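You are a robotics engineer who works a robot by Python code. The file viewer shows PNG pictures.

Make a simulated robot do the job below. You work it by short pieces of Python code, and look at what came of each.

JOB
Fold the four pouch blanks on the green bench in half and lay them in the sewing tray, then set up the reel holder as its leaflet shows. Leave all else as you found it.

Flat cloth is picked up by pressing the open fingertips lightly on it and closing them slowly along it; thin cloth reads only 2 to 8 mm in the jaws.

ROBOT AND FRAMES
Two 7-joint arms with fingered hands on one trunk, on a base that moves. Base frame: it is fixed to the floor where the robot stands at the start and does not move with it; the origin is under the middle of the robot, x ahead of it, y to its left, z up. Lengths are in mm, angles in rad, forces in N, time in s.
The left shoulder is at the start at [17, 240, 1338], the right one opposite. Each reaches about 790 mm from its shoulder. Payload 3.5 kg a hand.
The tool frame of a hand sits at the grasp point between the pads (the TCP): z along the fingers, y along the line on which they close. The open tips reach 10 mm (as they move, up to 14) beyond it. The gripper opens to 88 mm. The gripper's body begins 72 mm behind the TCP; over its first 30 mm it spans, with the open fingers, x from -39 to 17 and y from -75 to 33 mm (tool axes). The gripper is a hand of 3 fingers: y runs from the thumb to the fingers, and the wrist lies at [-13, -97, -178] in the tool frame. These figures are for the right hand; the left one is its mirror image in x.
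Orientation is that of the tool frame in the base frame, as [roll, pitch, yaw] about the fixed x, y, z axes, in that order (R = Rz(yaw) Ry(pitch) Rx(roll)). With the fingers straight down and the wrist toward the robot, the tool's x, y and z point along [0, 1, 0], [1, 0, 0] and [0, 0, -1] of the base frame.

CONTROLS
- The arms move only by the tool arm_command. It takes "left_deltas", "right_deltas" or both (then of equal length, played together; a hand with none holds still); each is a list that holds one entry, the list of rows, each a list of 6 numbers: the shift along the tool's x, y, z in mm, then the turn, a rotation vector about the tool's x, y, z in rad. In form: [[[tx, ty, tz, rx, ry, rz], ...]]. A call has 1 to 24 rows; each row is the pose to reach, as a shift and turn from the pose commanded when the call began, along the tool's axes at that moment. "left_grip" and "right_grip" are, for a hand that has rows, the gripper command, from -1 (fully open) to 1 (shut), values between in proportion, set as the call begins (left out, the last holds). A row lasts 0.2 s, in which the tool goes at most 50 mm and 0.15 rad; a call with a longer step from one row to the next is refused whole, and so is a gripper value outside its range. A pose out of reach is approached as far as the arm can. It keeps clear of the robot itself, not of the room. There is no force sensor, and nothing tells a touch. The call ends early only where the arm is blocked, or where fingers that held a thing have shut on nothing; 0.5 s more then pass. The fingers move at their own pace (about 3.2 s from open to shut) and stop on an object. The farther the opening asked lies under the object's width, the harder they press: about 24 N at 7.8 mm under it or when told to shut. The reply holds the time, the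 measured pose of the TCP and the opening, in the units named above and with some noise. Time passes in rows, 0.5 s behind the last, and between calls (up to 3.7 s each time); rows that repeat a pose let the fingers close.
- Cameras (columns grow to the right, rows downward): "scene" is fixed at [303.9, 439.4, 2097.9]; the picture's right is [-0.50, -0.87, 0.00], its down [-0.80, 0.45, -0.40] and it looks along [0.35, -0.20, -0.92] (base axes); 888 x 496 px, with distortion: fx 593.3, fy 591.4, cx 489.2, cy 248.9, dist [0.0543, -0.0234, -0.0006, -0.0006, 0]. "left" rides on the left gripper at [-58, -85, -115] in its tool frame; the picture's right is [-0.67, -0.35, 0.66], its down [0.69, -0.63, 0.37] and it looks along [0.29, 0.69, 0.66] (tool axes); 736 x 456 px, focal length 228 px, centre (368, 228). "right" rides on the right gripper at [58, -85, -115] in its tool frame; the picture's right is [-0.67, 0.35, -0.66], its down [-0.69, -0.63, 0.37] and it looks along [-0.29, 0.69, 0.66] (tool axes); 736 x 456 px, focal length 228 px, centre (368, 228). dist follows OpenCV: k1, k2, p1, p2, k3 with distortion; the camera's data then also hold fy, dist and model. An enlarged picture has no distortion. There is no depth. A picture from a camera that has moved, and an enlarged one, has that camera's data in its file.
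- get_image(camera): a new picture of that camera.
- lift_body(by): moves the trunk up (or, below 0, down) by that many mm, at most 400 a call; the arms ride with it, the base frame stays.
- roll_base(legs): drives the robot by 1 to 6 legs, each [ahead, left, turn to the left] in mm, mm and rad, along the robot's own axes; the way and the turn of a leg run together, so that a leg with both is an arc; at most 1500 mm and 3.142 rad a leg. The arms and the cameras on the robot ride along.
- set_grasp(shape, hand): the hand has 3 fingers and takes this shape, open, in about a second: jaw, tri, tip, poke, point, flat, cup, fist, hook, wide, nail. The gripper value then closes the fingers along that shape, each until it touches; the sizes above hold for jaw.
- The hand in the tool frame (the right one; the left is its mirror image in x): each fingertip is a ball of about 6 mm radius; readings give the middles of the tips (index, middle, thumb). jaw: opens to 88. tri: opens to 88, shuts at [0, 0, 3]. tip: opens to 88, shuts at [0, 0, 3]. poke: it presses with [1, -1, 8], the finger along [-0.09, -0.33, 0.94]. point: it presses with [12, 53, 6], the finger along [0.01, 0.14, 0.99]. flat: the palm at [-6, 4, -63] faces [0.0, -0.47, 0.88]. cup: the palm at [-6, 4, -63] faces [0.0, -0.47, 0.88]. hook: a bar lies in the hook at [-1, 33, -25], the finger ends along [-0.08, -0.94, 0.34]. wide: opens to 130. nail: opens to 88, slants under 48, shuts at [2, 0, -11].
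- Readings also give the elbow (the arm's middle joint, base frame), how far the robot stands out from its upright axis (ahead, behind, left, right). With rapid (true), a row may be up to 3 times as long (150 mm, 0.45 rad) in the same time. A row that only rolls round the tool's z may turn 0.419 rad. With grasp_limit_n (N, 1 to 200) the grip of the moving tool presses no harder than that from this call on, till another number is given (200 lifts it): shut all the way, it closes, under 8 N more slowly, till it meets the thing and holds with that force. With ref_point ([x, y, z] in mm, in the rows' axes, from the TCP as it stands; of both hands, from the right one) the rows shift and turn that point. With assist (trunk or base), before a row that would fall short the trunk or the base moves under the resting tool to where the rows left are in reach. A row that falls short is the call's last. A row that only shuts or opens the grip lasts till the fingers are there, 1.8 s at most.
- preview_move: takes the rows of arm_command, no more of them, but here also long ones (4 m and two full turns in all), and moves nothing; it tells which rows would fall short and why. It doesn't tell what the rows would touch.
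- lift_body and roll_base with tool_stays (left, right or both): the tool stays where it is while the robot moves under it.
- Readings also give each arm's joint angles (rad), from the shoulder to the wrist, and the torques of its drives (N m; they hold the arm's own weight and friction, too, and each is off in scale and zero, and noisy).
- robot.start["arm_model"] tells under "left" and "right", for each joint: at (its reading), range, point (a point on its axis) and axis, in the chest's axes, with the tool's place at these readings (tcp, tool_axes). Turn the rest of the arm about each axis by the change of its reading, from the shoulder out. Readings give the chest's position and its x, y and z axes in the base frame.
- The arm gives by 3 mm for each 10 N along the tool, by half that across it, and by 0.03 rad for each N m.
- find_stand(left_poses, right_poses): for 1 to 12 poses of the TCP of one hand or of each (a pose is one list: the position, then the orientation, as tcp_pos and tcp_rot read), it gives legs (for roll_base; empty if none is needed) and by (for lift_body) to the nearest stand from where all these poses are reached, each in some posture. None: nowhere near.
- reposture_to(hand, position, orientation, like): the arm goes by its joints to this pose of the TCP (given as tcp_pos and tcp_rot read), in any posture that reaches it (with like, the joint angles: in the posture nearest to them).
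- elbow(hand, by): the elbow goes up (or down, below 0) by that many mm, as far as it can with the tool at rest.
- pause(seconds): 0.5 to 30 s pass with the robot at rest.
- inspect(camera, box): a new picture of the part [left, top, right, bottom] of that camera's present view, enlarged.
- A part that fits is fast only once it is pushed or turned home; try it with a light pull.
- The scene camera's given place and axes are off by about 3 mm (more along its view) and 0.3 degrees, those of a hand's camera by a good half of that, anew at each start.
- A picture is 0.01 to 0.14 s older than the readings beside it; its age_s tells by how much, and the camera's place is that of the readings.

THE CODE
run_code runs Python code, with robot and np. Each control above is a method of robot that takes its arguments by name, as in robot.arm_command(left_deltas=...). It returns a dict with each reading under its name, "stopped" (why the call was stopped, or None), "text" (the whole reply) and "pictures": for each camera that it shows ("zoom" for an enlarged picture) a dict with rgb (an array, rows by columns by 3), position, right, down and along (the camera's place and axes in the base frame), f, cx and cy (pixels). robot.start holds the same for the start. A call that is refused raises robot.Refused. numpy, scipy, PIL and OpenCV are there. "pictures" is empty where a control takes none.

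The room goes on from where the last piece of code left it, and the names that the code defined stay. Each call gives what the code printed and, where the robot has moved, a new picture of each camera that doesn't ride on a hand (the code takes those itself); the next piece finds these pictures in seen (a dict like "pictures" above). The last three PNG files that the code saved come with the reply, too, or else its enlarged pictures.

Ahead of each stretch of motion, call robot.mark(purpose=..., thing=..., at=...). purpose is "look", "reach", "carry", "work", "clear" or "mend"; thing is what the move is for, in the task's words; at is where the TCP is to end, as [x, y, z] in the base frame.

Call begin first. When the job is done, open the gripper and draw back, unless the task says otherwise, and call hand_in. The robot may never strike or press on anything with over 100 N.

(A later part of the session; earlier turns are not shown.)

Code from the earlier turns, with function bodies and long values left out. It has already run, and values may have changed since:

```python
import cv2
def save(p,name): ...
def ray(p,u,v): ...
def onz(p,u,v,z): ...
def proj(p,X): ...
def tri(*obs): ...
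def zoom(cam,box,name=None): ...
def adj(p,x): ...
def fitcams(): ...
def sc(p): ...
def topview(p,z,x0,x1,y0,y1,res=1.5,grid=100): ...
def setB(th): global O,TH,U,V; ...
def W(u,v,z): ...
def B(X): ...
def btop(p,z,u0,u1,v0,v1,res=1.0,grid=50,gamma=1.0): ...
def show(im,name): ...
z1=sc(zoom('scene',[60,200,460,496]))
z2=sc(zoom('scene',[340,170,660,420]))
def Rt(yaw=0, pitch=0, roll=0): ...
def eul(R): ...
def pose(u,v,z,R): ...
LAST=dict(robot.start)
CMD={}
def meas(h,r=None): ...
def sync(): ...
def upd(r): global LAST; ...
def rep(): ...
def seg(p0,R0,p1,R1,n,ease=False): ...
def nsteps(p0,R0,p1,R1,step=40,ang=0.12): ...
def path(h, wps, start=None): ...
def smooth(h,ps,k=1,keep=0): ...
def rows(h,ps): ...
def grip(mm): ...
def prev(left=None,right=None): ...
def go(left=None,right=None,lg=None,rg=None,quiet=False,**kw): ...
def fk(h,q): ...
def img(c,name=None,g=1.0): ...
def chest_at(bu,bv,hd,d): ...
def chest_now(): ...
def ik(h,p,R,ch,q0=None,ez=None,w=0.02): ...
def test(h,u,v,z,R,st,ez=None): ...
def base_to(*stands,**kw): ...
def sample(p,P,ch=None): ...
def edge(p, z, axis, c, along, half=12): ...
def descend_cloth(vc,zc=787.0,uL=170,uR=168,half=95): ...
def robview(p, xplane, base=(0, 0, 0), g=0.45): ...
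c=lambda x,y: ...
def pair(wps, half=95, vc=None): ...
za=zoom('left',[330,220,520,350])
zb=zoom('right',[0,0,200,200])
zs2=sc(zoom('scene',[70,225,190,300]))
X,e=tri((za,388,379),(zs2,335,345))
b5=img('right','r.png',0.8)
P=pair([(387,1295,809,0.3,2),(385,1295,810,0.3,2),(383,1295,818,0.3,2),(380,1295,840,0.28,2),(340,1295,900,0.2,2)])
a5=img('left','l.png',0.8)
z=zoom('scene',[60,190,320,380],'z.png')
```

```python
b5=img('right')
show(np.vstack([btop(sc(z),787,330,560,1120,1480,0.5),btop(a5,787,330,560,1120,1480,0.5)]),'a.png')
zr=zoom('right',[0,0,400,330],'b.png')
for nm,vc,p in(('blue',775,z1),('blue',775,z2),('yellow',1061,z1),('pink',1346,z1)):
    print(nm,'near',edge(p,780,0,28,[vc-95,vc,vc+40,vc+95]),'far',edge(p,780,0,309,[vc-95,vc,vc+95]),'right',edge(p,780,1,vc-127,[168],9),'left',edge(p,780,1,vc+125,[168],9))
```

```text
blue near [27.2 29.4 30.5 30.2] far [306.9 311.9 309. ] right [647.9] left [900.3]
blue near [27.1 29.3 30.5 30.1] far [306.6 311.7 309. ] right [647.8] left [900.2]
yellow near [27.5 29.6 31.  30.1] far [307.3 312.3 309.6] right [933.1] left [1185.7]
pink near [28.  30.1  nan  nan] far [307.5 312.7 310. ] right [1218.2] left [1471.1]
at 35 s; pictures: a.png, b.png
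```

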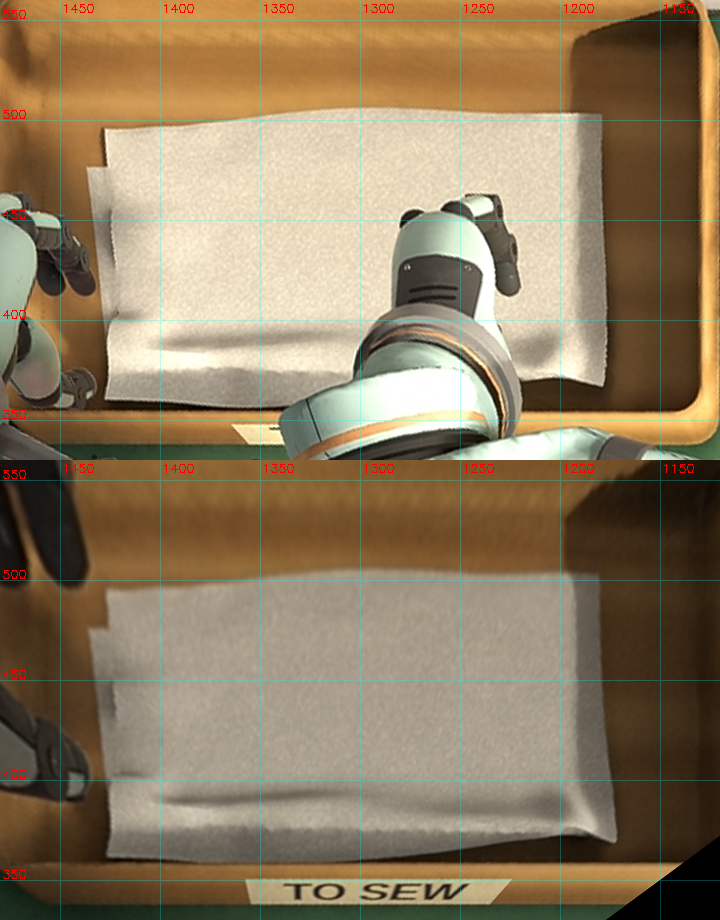

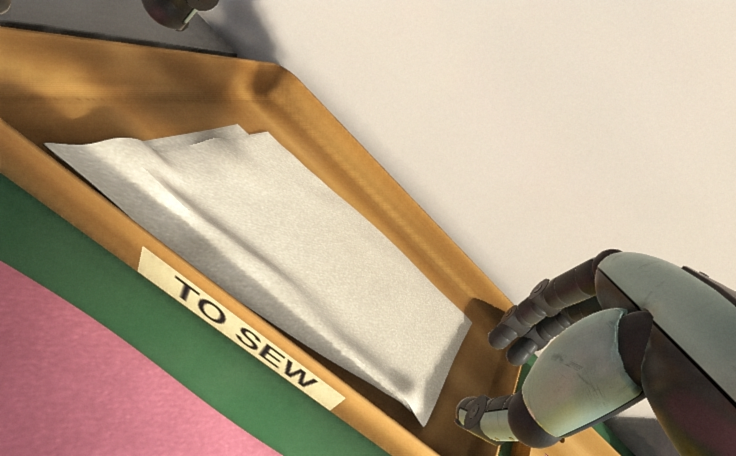

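```python
def reach_cloth(vc,uL=174.5,uR=171.5,half=95,zc=788.7,via=None):
    P={}
    for h,s,uu in(('left',1,uL),('right',-1,uR)):
        w=[]
        if via: w.append((W(via[0],via[1]+s*half,via[2]),Rt(0,via[3])))
        w+=[(W(uu,vc+s*half,825),Rt())]
        P[h]=w
    n=[max(nsteps(*(CMD[h] if i==0 else P[h][i-1]),*P[h][i]) for h in P) for i in range(len(P['left']))]
    for h,s,uu in(('left',1,uL),('right',-1,uR)):
        ps=smooth(h,path(h,[(w[0],w[1],k) for w,k in zip(P[h],n)]+[(W(uu,vc+s*half,803),None,1)]))
        P[h]=ps+[(W(uu,vc+s*half,792.5),Rt()),(W(uu,vc+s*half,zc),Rt())]
    return P
robot.mark(purpose='reach',thing='pink pouch blank',at=[float(x) for x in W(171.5,1249.6,789)])
P=reach_cloth(1344.2,via=(215,1335,870,0.05))
r=prev(P['left'],P['right'])
if 'every row' in r['text']:
    r=go(P['left'],P['right'],lg=grip(50),rg=grip(50))
    print(LAST['left_fingertips'],LAST['right_fingertips'])
```

```text
every row is in reach
left fingertips at the last pose, as now bent (base frame): [[803.0, 990.0, 786.0], [804.0, 1003.0, 786.0], [760.0, 999.0, 787.0]]
right fingertips at the last pose, as now bent (base frame): [[780.0, 811.0, 785.0], [778.0, 797.0, 785.0], [736.0, 811.0, 786.0]]
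left B [ 173.5 1437.6  790.3] err [-1.  -1.6  1.6] rot err [ 2. -2.  3.] open 49.2 elbow [-140. 1626. 1041.] q [0.33, 0.98, -0.81, 1.98, 0.6, -1.13, 1.29]
right B [ 170.1 1248.7  790.5] err [-1.4 -0.5  1.8] rot err [-2. -3.  1.] open 49.9 elbow [ 45. 949. 975.] q [0.72, 0.11, -1.22, 1.57, 0.61, -1.96, 2.14]
t 36.9 base [-205.7 1141.4] 0.125 chest [-212.2 1142.1 1214.4] bow 0.075 out [470.0, 250.0, 550.0, 300.0] travel [-290.0, 165.0] stopped None
[[-4.9, 31.3, 3.4], [9.2, 30.4, 2.9], [-0.2, -31.5, 2.5]] [[5.5, 31.0, 2.7], [-9.2, 31.1, 3.1], [0.2, -31.6, 2.8]]
at 37 s; pictures: scene
```

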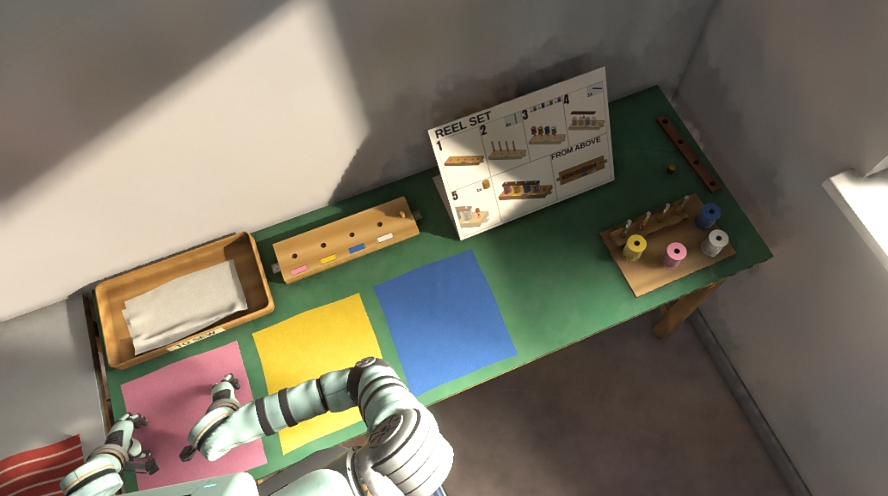

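```python
robot.mark(purpose='work',thing='pink pouch blank',at=[float(x) for x in W(171.5,1249.6,965)])
P={h:[CMD[h]]*12 for h in CMD}
r=go(P['left'],P['right'],lg=1,rg=1,grasp_limit_n=12)
print(LAST['left_fingertips'],LAST['right_fingertips'])
a3=img('left','l.png',0.8);b3=img('right','r.png',0.8)
```

```text
left B [ 172.7 1438.   790.1] err [-1.8 -1.2  1.4] rot err [-0. -2.  1.] open 2.3 elbow [-140. 1626. 1041.] q [0.32, 0.98, -0.81, 1.98, 0.6, -1.13, 1.29]
right B [ 170.2 1249.2  791.3] err [-1.3  0.   2.6] rot err [-0. -4.  1.] open 1.6 elbow [ 45. 949. 975.] q [0.72, 0.11, -1.21, 1.57, 0.61, -1.96, 2.14]
t 41.9 base [-205.7 1141.4] 0.125 chest [-212.3 1142.3 1214.4] bow 0.075 out [460.0, 250.0, 550.0, 300.0] travel [-290.0, 165.0] stopped None
[[-3.6, -4.2, 0.9], [9.4, 8.9, 1.5], [4.7, -1.7, -0.9]] [[5.2, 9.8, 2.8], [-7.6, 0.3, 3.7], [2.3, -5.1, 0.8]]
at 42 s; pictures: scene, l.png, r.png
```

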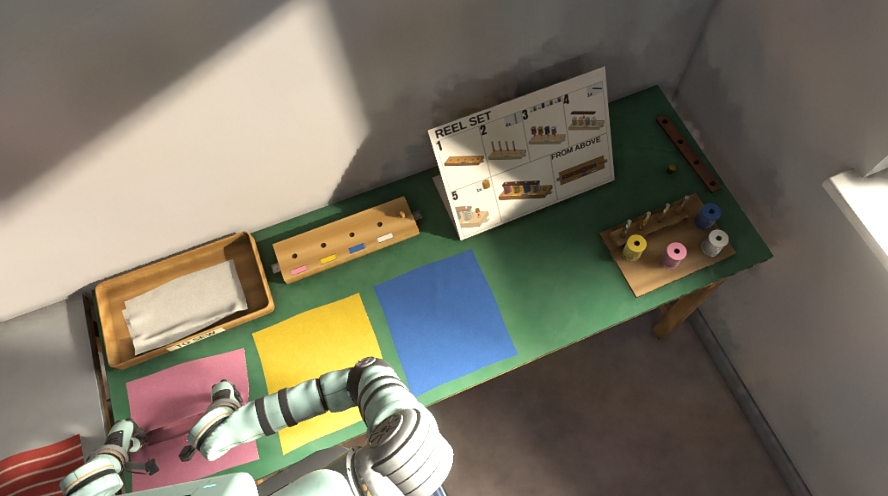

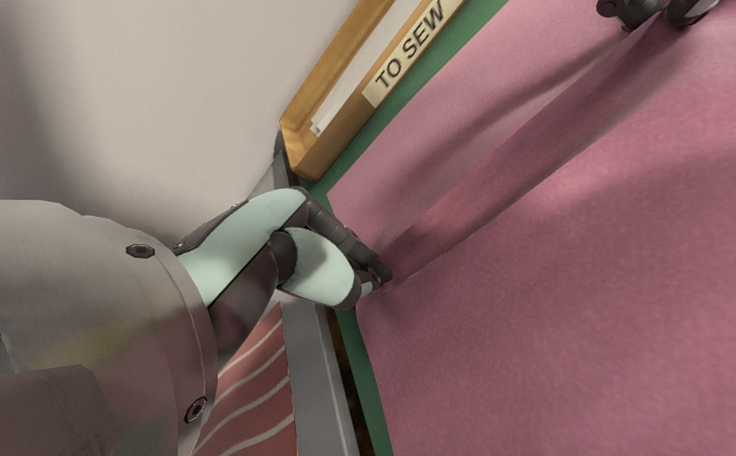

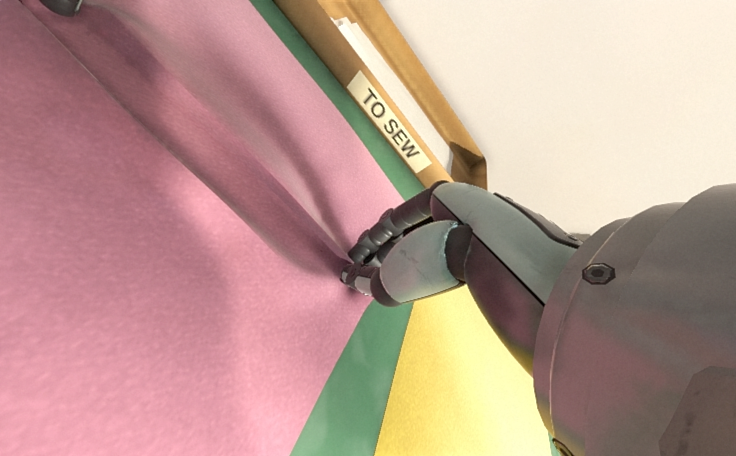

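```python
zl=zoom('left',[320,220,440,330]);zr=zoom('right',[310,210,430,320])
show((255*(np.vstack([zl['rgb'],zr['rgb']])/255.)**0.6).astype(np.uint8),'a.png')
z=zoom('scene',[100,330,300,496]);show(btop(sc(z),780,0,340,1180,1520,0.5),'b.png')
```

```text
at 42 s; pictures: a.png, b.png
```

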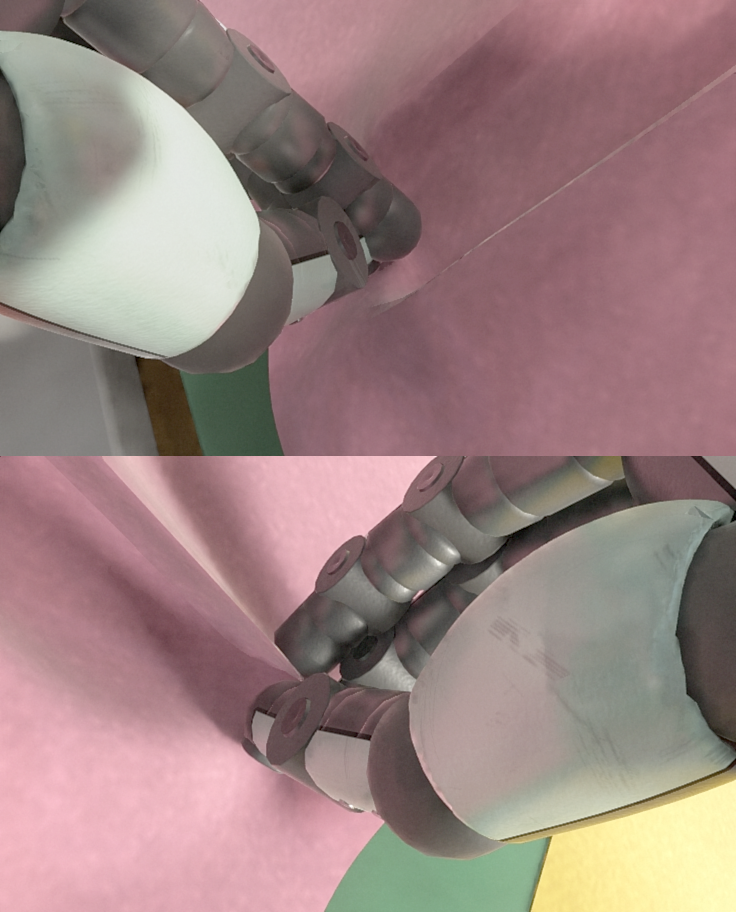

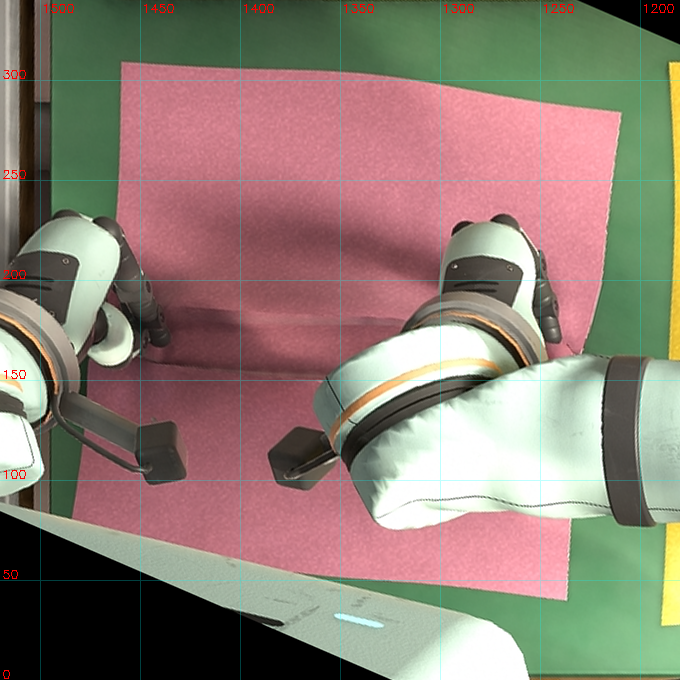

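```python
robot.mark(purpose='mend',thing='pink pouch blank',at=[float(x) for x in W(174.5,1439.2,787.3)])
r=go(left=[CMD['left']]*8,lg=grip(50))
print(LAST['left_fingertips'],LAST['right_fingertips'])
a3=img('left','l.png',0.8)
z=zoom('scene',[100,330,300,496]);show(btop(sc(z),780,0,340,1180,1520,0.5),'b.png')
b3=img('right');show(np.hstack([btop(a3,780,0,340,1180,1520,0.7),btop(b3,780,0,340,1180,1520,0.7)]),'c.png')
```

```text
left B [ 173.3 1438.3  790.6] err [-1.2 -0.9  1.9] rot err [ 2. -4.  3.] open 50.4 elbow [-140. 1626. 1041.] q [0.32, 0.98, -0.81, 1.98, 0.6, -1.13, 1.3]
right B [ 170.2 1248.9  791.4] err [-1.3 -0.3  2.7] rot err [-0. -4.  1.] open 1.2 elbow [ 45. 949. 975.] q [0.72, 0.11, -1.21, 1.57, 0.62, -1.96, 2.14]
t 44.6 base [-205.7 1141.4] 0.125 chest [-212.5 1142.3 1214.4] bow 0.075 out [470.0, 250.0, 550.0, 300.0] travel [-290.0, 165.0] stopped None
[[-5.0, 31.0, 3.1], [9.6, 31.4, 3.3], [0.0, -31.9, 3.2]] [[5.2, 9.8, 2.8], [-8.4, -1.5, 3.8], [1.6, -4.8, 2.5]]
at 45 s; pictures: scene, l.png, b.png, c.png
```

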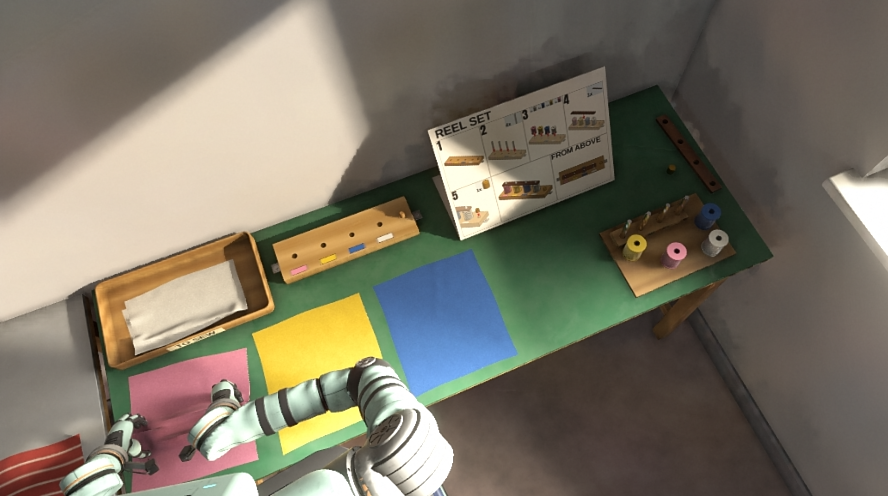

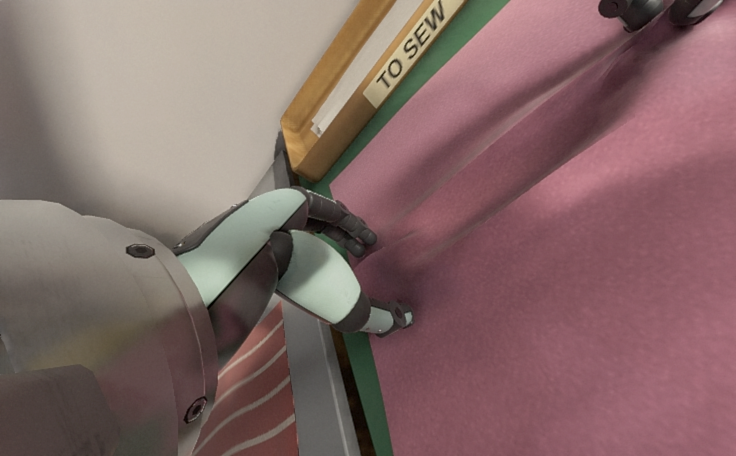

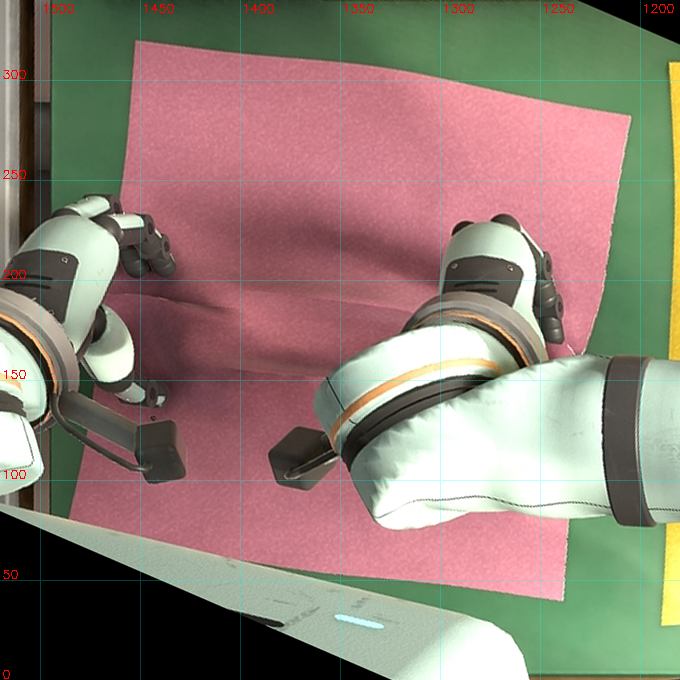

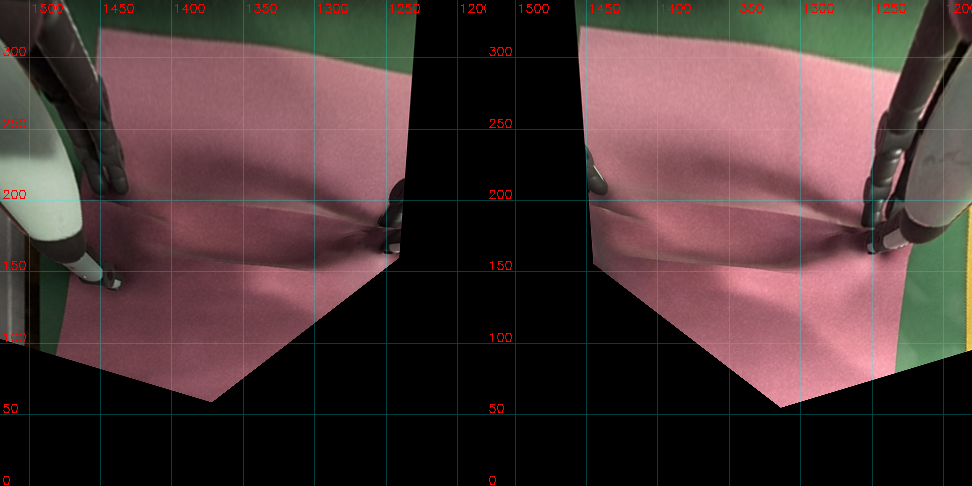

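```python
Rl=Rt(0,-0.012)
P=path('left',[(W(176,1439.5,799),Rl,1),(W(192,1440,800),None,1),(W(195,1440,794),None,1),(W(195,1440,787.3),None,1)])
r=go(left=P)
r=go(left=[CMD['left']]*12,lg=1,grasp_limit_n=14)
print(LAST['left_fingertips'],LAST['right_fingertips'])
zl=zoom('left',[320,220,440,330],'l.png')
z=zoom('scene',[100,330,300,496]);show(btop(sc(z),780,0,340,1180,1520,0.5),'b.png')
```

```text
left B [ 194.4 1438.6  790.3] err [-0.6 -1.4  3. ] rot err [ 1. -6.  3.] open 50.6 elbow [-123. 1620. 1039.] q [0.38, 0.95, -0.82, 1.91, 0.65, -1.13, 1.25]
right B [ 170.2 1248.8  791.3] err [-1.3 -0.4  2.6] rot err [-0. -4.  1.] open 1.2 elbow [ 45. 949. 975.] q [0.72, 0.11, -1.21, 1.57, 0.61, -1.96, 2.14]
t 46.0 base [-205.7 1141.4] 0.125 chest [-212.5 1142.2 1214.5] bow 0.074 out [490.0, 250.0, 540.0, 300.0] travel [-290.0, 165.0] stopped None
left B [ 194.8 1438.7  789.9] err [-0.2 -1.3  2.6] rot err [-1. -5.  3.] open 9.9 elbow [-123. 1620. 1039.] q [0.38, 0.96, -0.82, 1.91, 0.66, -1.12, 1.25]
right B [ 170.3 1249.   791.3] err [-1.2 -0.2  2.6] rot err [-0. -4.  1.] open 1.2 elbow [ 45. 949. 975.] q [0.72, 0.11, -1.21, 1.57, 0.61, -1.96, 2.14]
t 51.4 base [-205.7 1141.4] 0.125 chest [-212.  1142.1 1214.4] bow 0.075 out [480.0, 250.0, 540.0, 300.0] travel [-290.0, 165.0] stopped None
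[[-5.1, 19.0, 2.2], [9.1, 11.5, 3.8], [-2.2, 5.3, -1.4]] [[5.2, 9.8, 2.8], [-8.4, -1.5, 3.8], [1.6, -4.8, 2.5]]
at 51 s; pictures: scene, l.png, b.png
```

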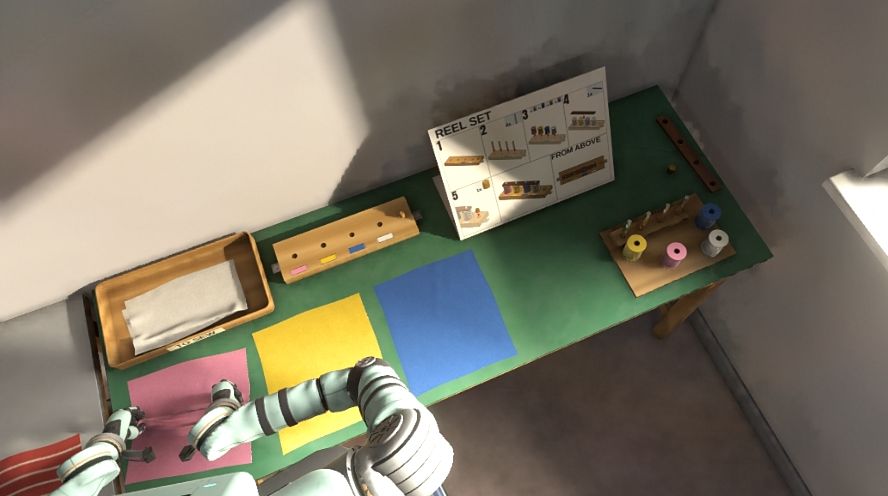

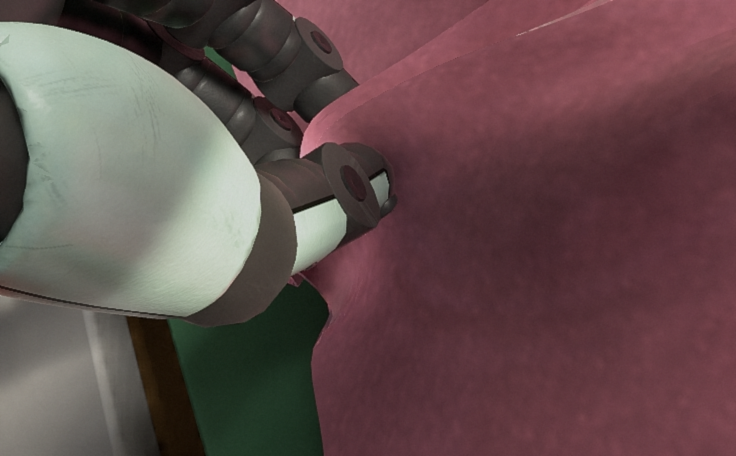

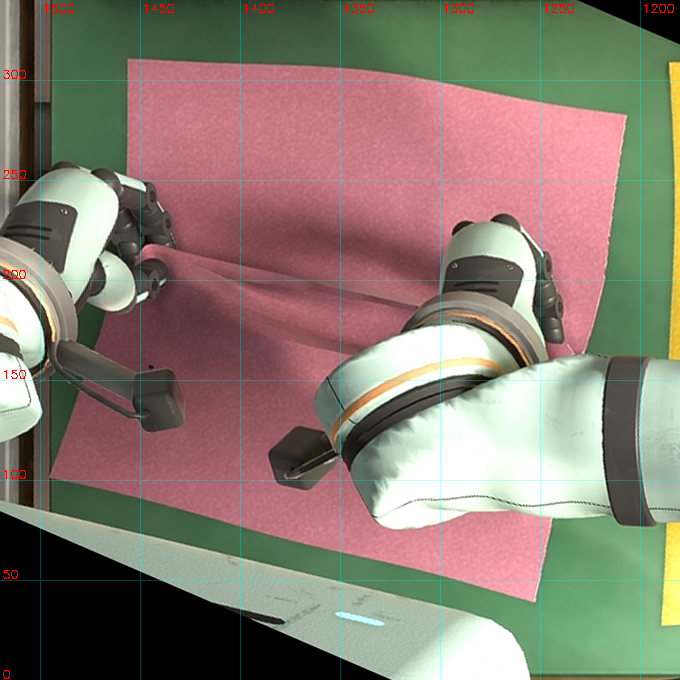

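```python
def pair(wps,half=95,du=(0,0)):
    return {h:path(h,[(W(u+d,v+s*half,z),Rt(0,pit),n) for u,v,z,pit,n in wps]) for h,s,d in(('left',1,du[0]),('right',-1,du[1]))}
robot.mark(purpose='work',thing='pink pouch blank',at=[float(x) for x in W(200,1245,960)])
P={h:path(h,[(CMD[h][0]+[0,0,10],None,1),(CMD[h][0]+[0,0,24],None,1)]) for h in CMD}
Q={h:path(h,[(W(185+d,1344+s*95,915),Rt(),5),(W(215+d,1340+s*95,962),Rt(0,0.08),3)],start=P[h][-1]) for h,s,d in(('left',1,-6),('right',-1,0))}
r=go(P['left']+Q['left'],P['right']+Q['right'])
print(LAST['left_fingertips'],LAST['right_fingertips'])
a3=img('left','l.png',0.8);b3=img('right','r.png',0.8)
```

```text
left B [ 208.3 1434.   962.2] err [-0.7 -1.   0.2] rot err [0. 1. 3.] open 6.4 elbow [ -99. 1655. 1116.] q [0.57, 1.18, -0.64, 2.26, 1.06, -1.47, 1.42]
right B [ 215.2 1244.2  962.2] err [ 0.2 -0.8  0.2] rot err [-4.  4.  2.] open 0.7 elbow [ 58. 984. 993.] q [0.79, 0.0, -0.82, 1.83, 0.87, -2.52, 2.08]
t 54.5 base [-205.7 1141.4] 0.125 chest [-211.4 1142.5 1214.2] bow 0.076 out [490.0, 250.0, 570.0, 300.0] travel [-290.0, 165.0] stopped None
[[-6.0, 17.3, 2.9], [9.0, 10.0, 2.4], [-2.2, 5.3, -1.4]] [[4.4, 7.8, 3.5], [-8.4, -1.5, 3.8], [1.5, -5.1, 1.0]]
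at 55 s; pictures: scene, l.png, r.png
```

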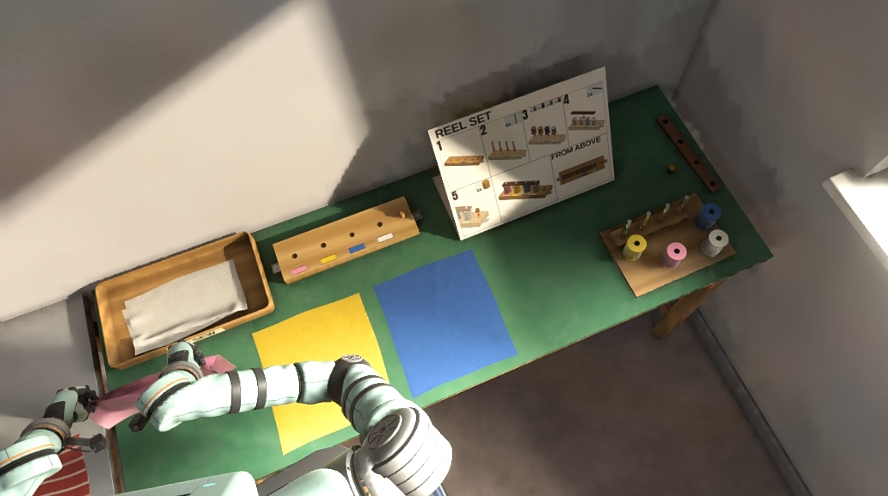

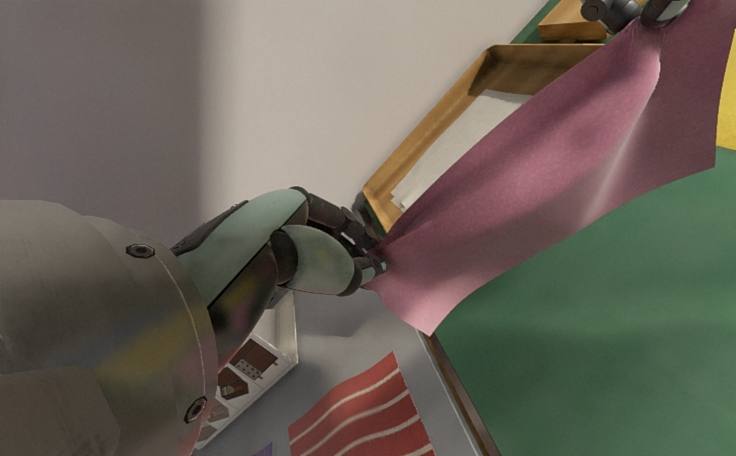

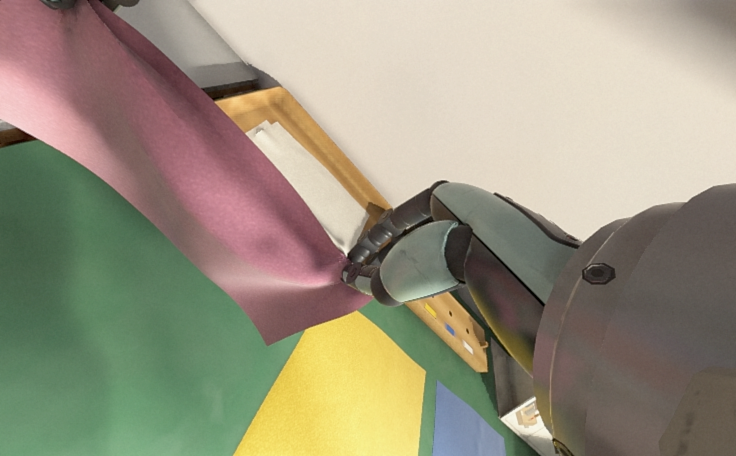

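```python
X,e=tri((a3,714,166),(b3,267,345));print(B(X),e)
robot.mark(purpose='carry',thing='pink pouch blank',at=[float(x) for x in W(398,1195,815)])
P=pair([(400,1302,975,0.3,5),(490,1291,962,0.42,3),(518,1290,940,0.42,2)],du=(-6,0))
P={h:smooth(h,P[h]) for h in P}
r=go(P['left'],P['right'])
a5=img('left','l.png',0.8);b5=img('right','r.png',0.8)
z=zoom('scene',[60,190,320,380],'z.png')
```

```text
[ 186.7 1229.   829.6] [0.6, 0.6]
left B [ 511.8 1382.8  941.1] err [-0.2 -2.2  1.1] rot err [ 2. -1.  0.] open 6.4 elbow [  75. 1479. 1098.] q [1.1, 0.48, -0.83, 0.91, 0.55, -0.68, 0.94]
right B [ 517.4 1194.2  940.7] err [-0.6 -0.8  0.7] rot err [ 2.  2. -2.] open 0.7 elbow [ 148.  986. 1119.] q [1.29, 0.17, -1.06, 0.7, 0.39, -1.03, 1.6]
t 58.4 base [-205.7 1141.4] 0.125 chest [-209.3 1141.6 1214.4] bow 0.077 out [770.0, 250.0, 380.0, 300.0] travel [-290.0, 165.0] stopped None
at 59 s; pictures: scene, l.png, r.png, z.png
```

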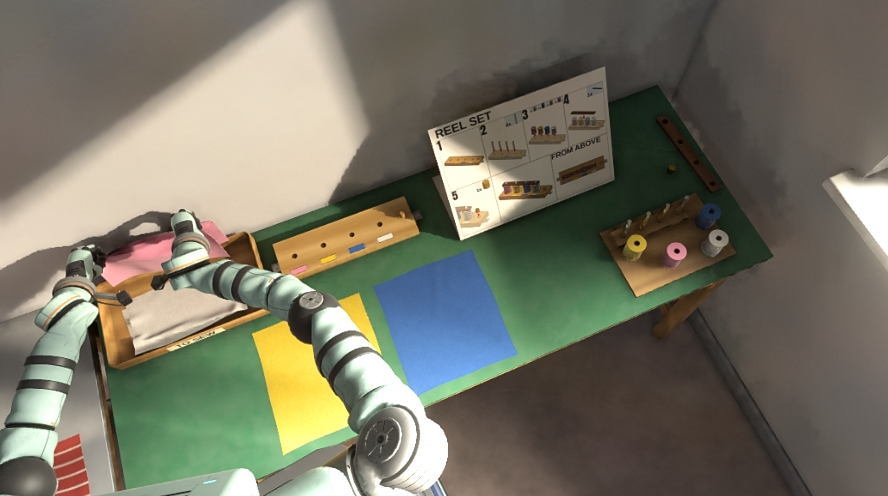

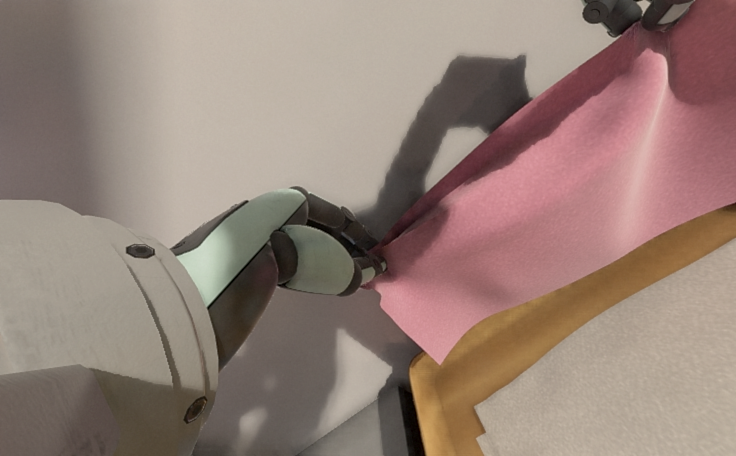

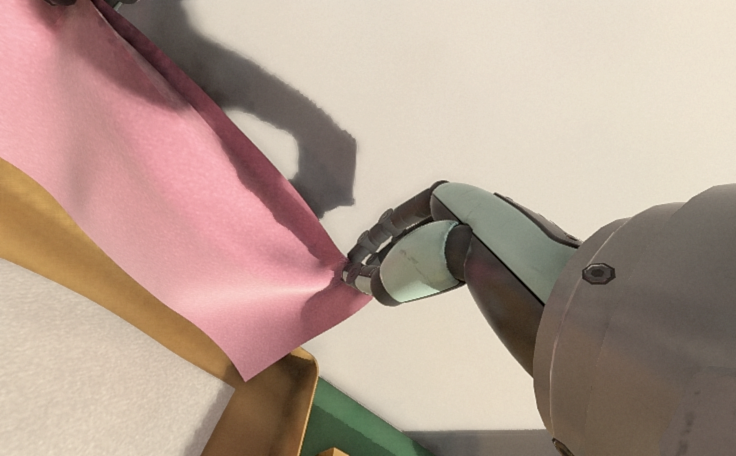

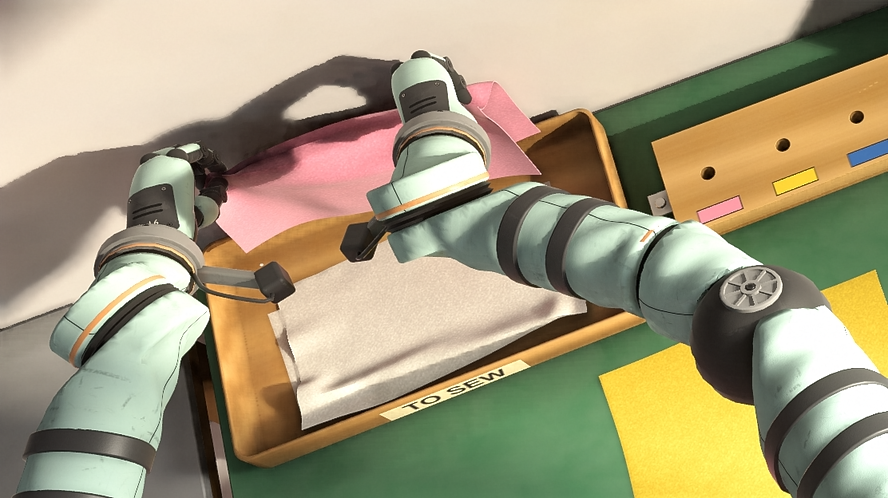

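```python
X,e=tri((b5,245,381),(sc(z),541,174));print(B(X),e)
X,e=tri((a5,441,365),(sc(z),247,252));print(B(X),e)
for z_ in(810,820,830,840):print(B(onz(sc(z),541,132,z_)))
```

```text
[ 503.1 1180.5  801.6] [0.7, 0.7]
[ 543.6 1444.5  784.9] [0.1, 0.1]
[ 539.8 1168.5  810. ]
[ 533.8 1165.8  820. ]
[ 527.7 1163.2  830. ]
[ 521.6 1160.6  840. ]
at 59 s; pictures: none, as the robot has not moved
```

```python
P=pair([(500,1290,922,0.42,1),(475,1291,897,0.42,2),(422,1293,843,0.42,4),(398,1294,817,0.42,3)],du=(-3,0))
r=go(P['left'],P['right'])
a5=img('left','l.png',0.8)
z=zoom('scene',[60,190,320,380],'z.png');show(btop(sc(z),792,330,560,1120,1480,0.5),'a.png')
```

```text
left B [ 394.  1387.6  818.1] err [-1.  -1.4  1.1] rot err [ 2. -1.  0.] open 6.4 elbow [ -24. 1519. 1002.] q [0.65, 0.53, -0.75, 1.31, 0.11, -0.71, 1.2]
right B [ 397.1 1197.6  817.7] err [-0.9 -1.4  0.7] rot err [ 2.  2. -2.] open 0.7 elbow [ 104.  942. 1029.] q [0.95, 0.21, -1.18, 1.09, 0.15, -1.3, 1.96]
t 62.0 base [-205.7 1141.4] 0.125 chest [-210.4 1141.7 1214.2] bow 0.076 out [660.0, 250.0, 430.0, 310.0] travel [-290.0, 165.0] stopped None
at 62 s; pictures: scene, l.png, z.png, a.png
```

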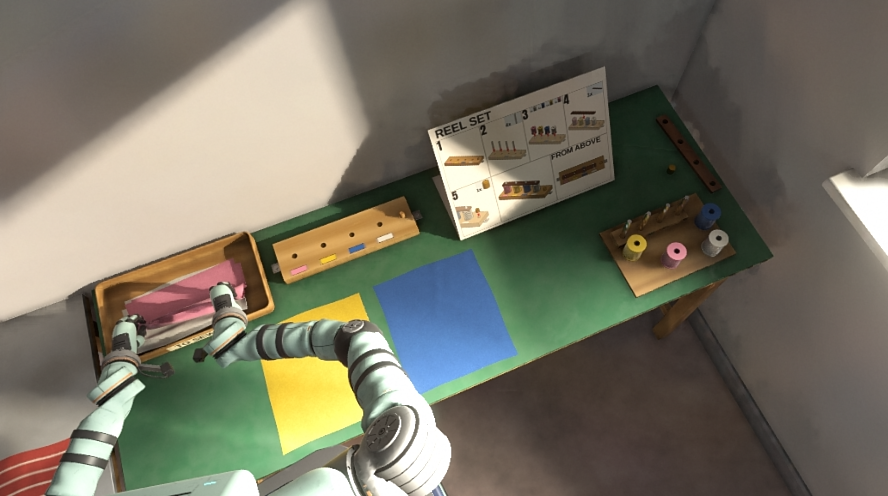

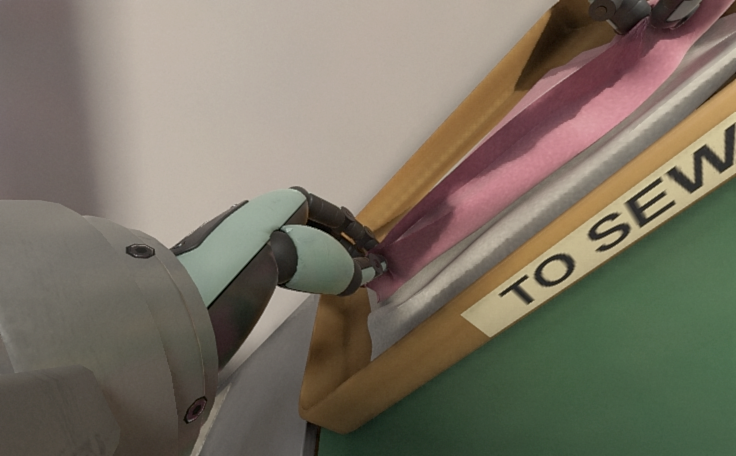

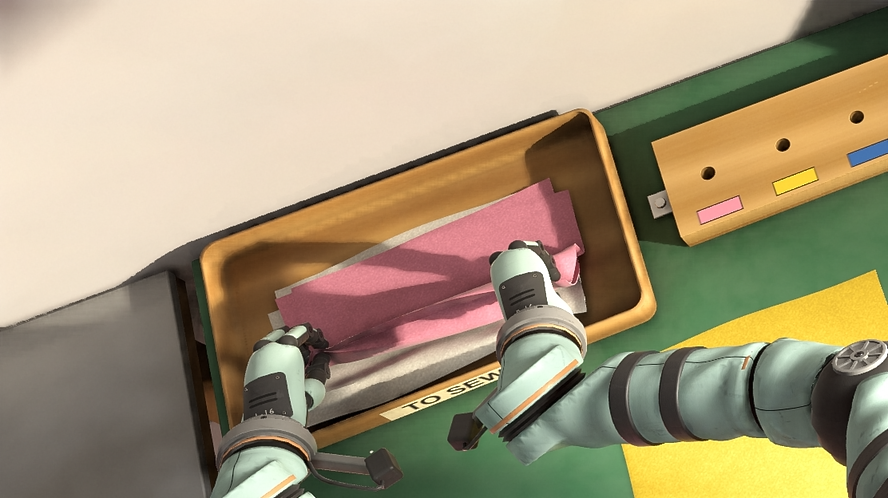

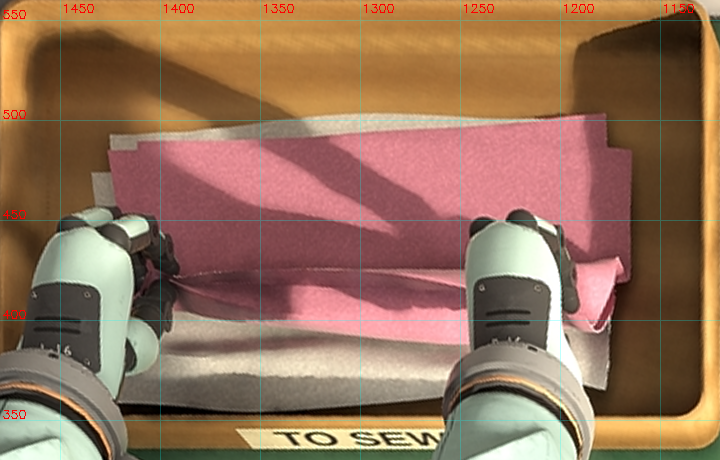

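```python
P=pair([(385,1294,815,0.42,2)],du=(-2,0))
r=go(P['left'],P['right'],quiet=True)
robot.mark(purpose='clear',thing='pink pouch blank',at=[float(x) for x in W(330,1200,900)])
P=pair([(383,1294,817,0.42,3),(378,1294,824,0.42,2),(369,1294,838,0.4,2),(325,1285,900,0.25,3)],du=(-2,0))
r=go(P['left'],P['right'],lg=grip(26),rg=grip(26))
a5=img('left','l.png',0.8)
z=zoom('scene',[60,190,320,380],'z.png');show(np.vstack([btop(sc(z),793,330,560,1120,1480,0.5),btop(a5,793,330,560,1120,1480,0.5)]),'a.png')
```

```text
left B [ 322.1 1378.9  900.8] err [-0.9 -1.1  0.8] rot err [ 1. -5.  1.] open 26.2 elbow [ -44. 1567. 1025.] q [0.61, 0.71, -0.69, 1.82, 0.6, -1.27, 1.22]
right B [ 324.4 1188.7  901. ] err [-0.6 -1.3  1. ] rot err [0. 0. 4.] open 25.1 elbow [  97.  903. 1018.] q [0.86, 0.31, -0.96, 1.64, 0.53, -1.81, 1.84]
t 66.4 base [-205.7 1141.4] 0.125 chest [-210.8 1141.8 1214.4] bow 0.076 out [600.0, 250.0, 480.0, 340.0] travel [-290.0, 165.0] stopped None
at 66 s; pictures: scene, l.png, z.png, a.png
```

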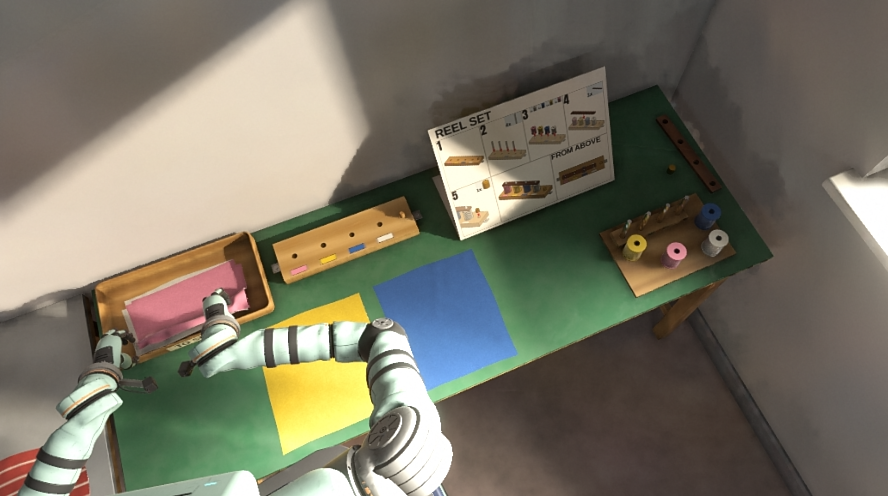

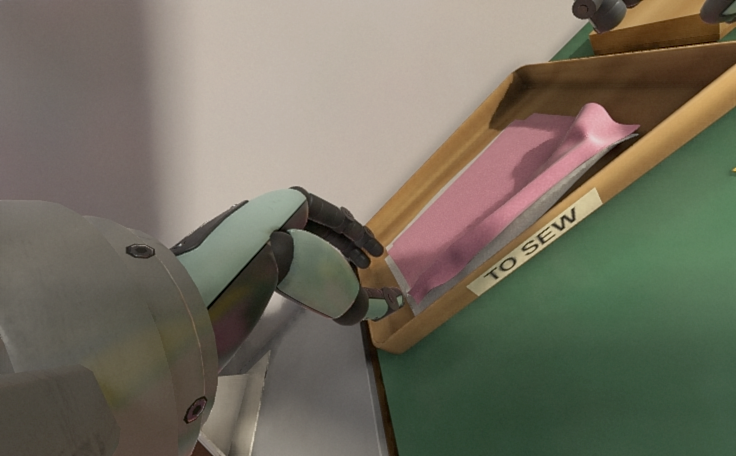

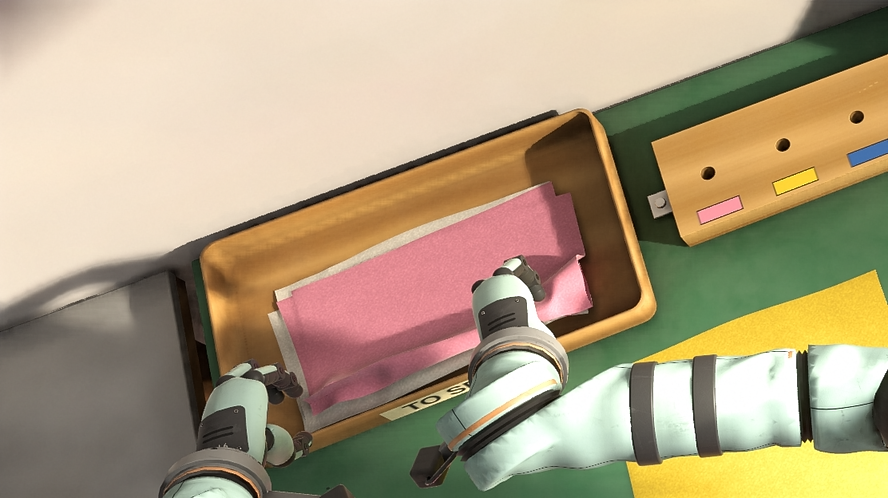

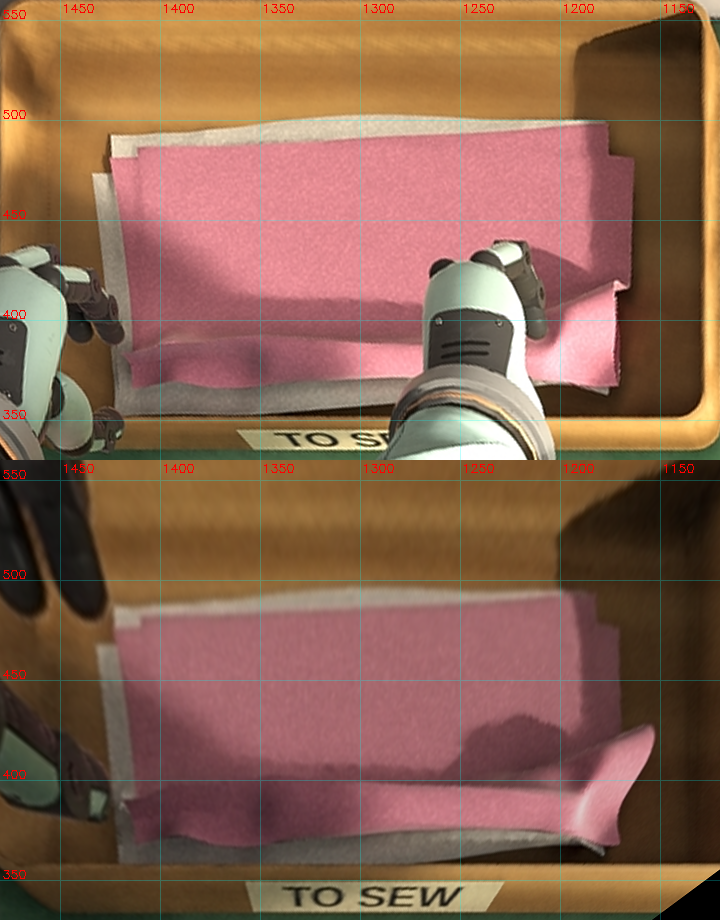

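```python
za=zoom('left',[480,70,680,200]);zb=zoom('right',[20,60,460,400]);zs2=zoom('scene',[205,250,265,315])
show((255*(za['rgb']/255.)**0.8).astype(np.uint8),'a.png');save(zb,'b.png');save(zs2,'c.png')
```

```text
at 66 s; pictures: a.png, b.png, c.png
```

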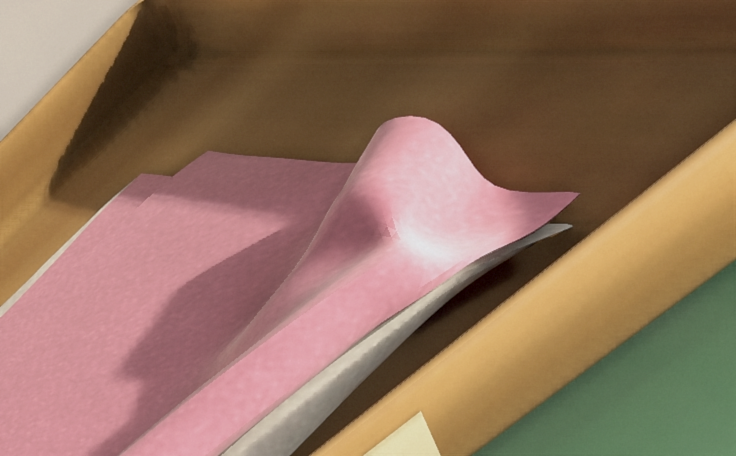

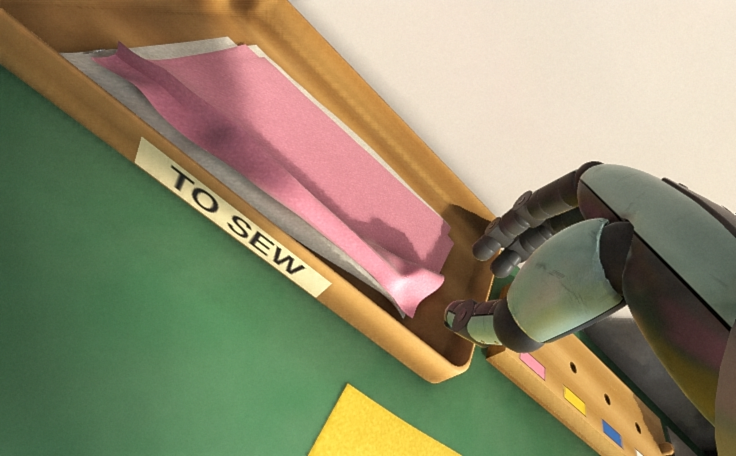

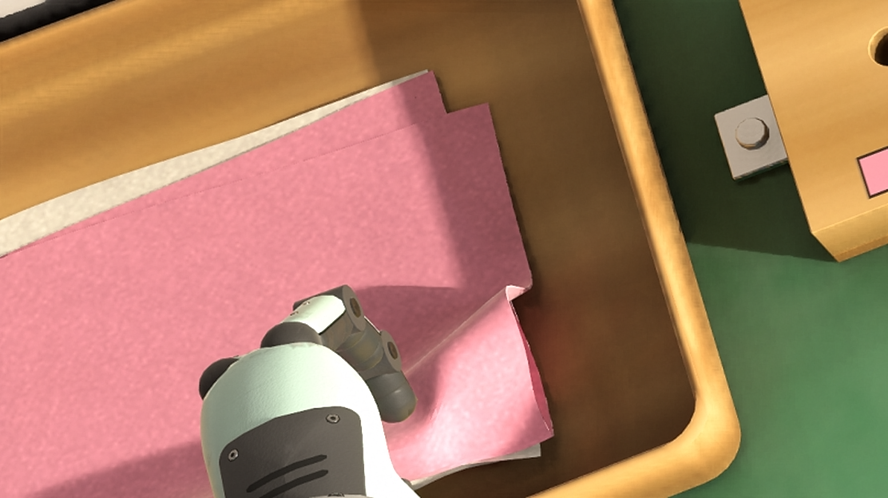

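```python
def toolview(p,h,xp=0,y0=-90,y1=80,z0=-120,z1=30,res=0.25,pose_=None,g=0.7):
    P0,R=pose_ or meas(h)
    ys=np.arange(y0,y1,res);zs_=np.arange(z0,z1,res);Y,Z=np.meshgrid(ys,zs_)
    P=P0+np.stack([np.full(Y.size,xp),Y.ravel(),Z.ravel()],1)@R.T
    uv=proj(p,P).reshape(*Y.shape,2).astype(np.float32)
    im=np.ascontiguousarray((255*(cv2.remap(p['rgb'],uv[...,0],uv[...,1],cv2.INTER_CUBIC)/255.)**g).astype(np.uint8))
    ov=im.copy()
    for gy in np.arange(np.ceil(y0/10)*10,y1,10): c=int((gy-y0)/res);cv2.line(ov,(c,0),(c,im.shape[0]),(0,255,255),1)
    for gz in np.arange(np.ceil(z0/10)*10,z1,10): c=int((gz-z0)/res);cv2.line(ov,(0,c),(im.shape[1],c),(0,255,255),1)
    im=cv2.addWeighted(im,.75,ov,.25,0)
    for gy in np.arange(np.ceil(y0/20)*20,y1,20): cv2.putText(im,str(int(gy)),(int((gy-y0)/res)+2,12),0,.4,(255,0,0),1)
    for gz in np.arange(np.ceil(z0/20)*20,z1,20): cv2.putText(im,str(int(gz)),(2,int((gz-z0)/res)-2),0,.4,(255,0,0),1)
    return im
zb=zoom('right',[300,150,620,400])
show(toolview(zb,'right'),'a.png');print(LAST['right_fingertips'])
```

```text
[[5.0, 18.9, 4.1], [-8.3, 18.9, 2.1], [0.5, -18.8, 2.8]]
at 66 s; pictures: a.png
```

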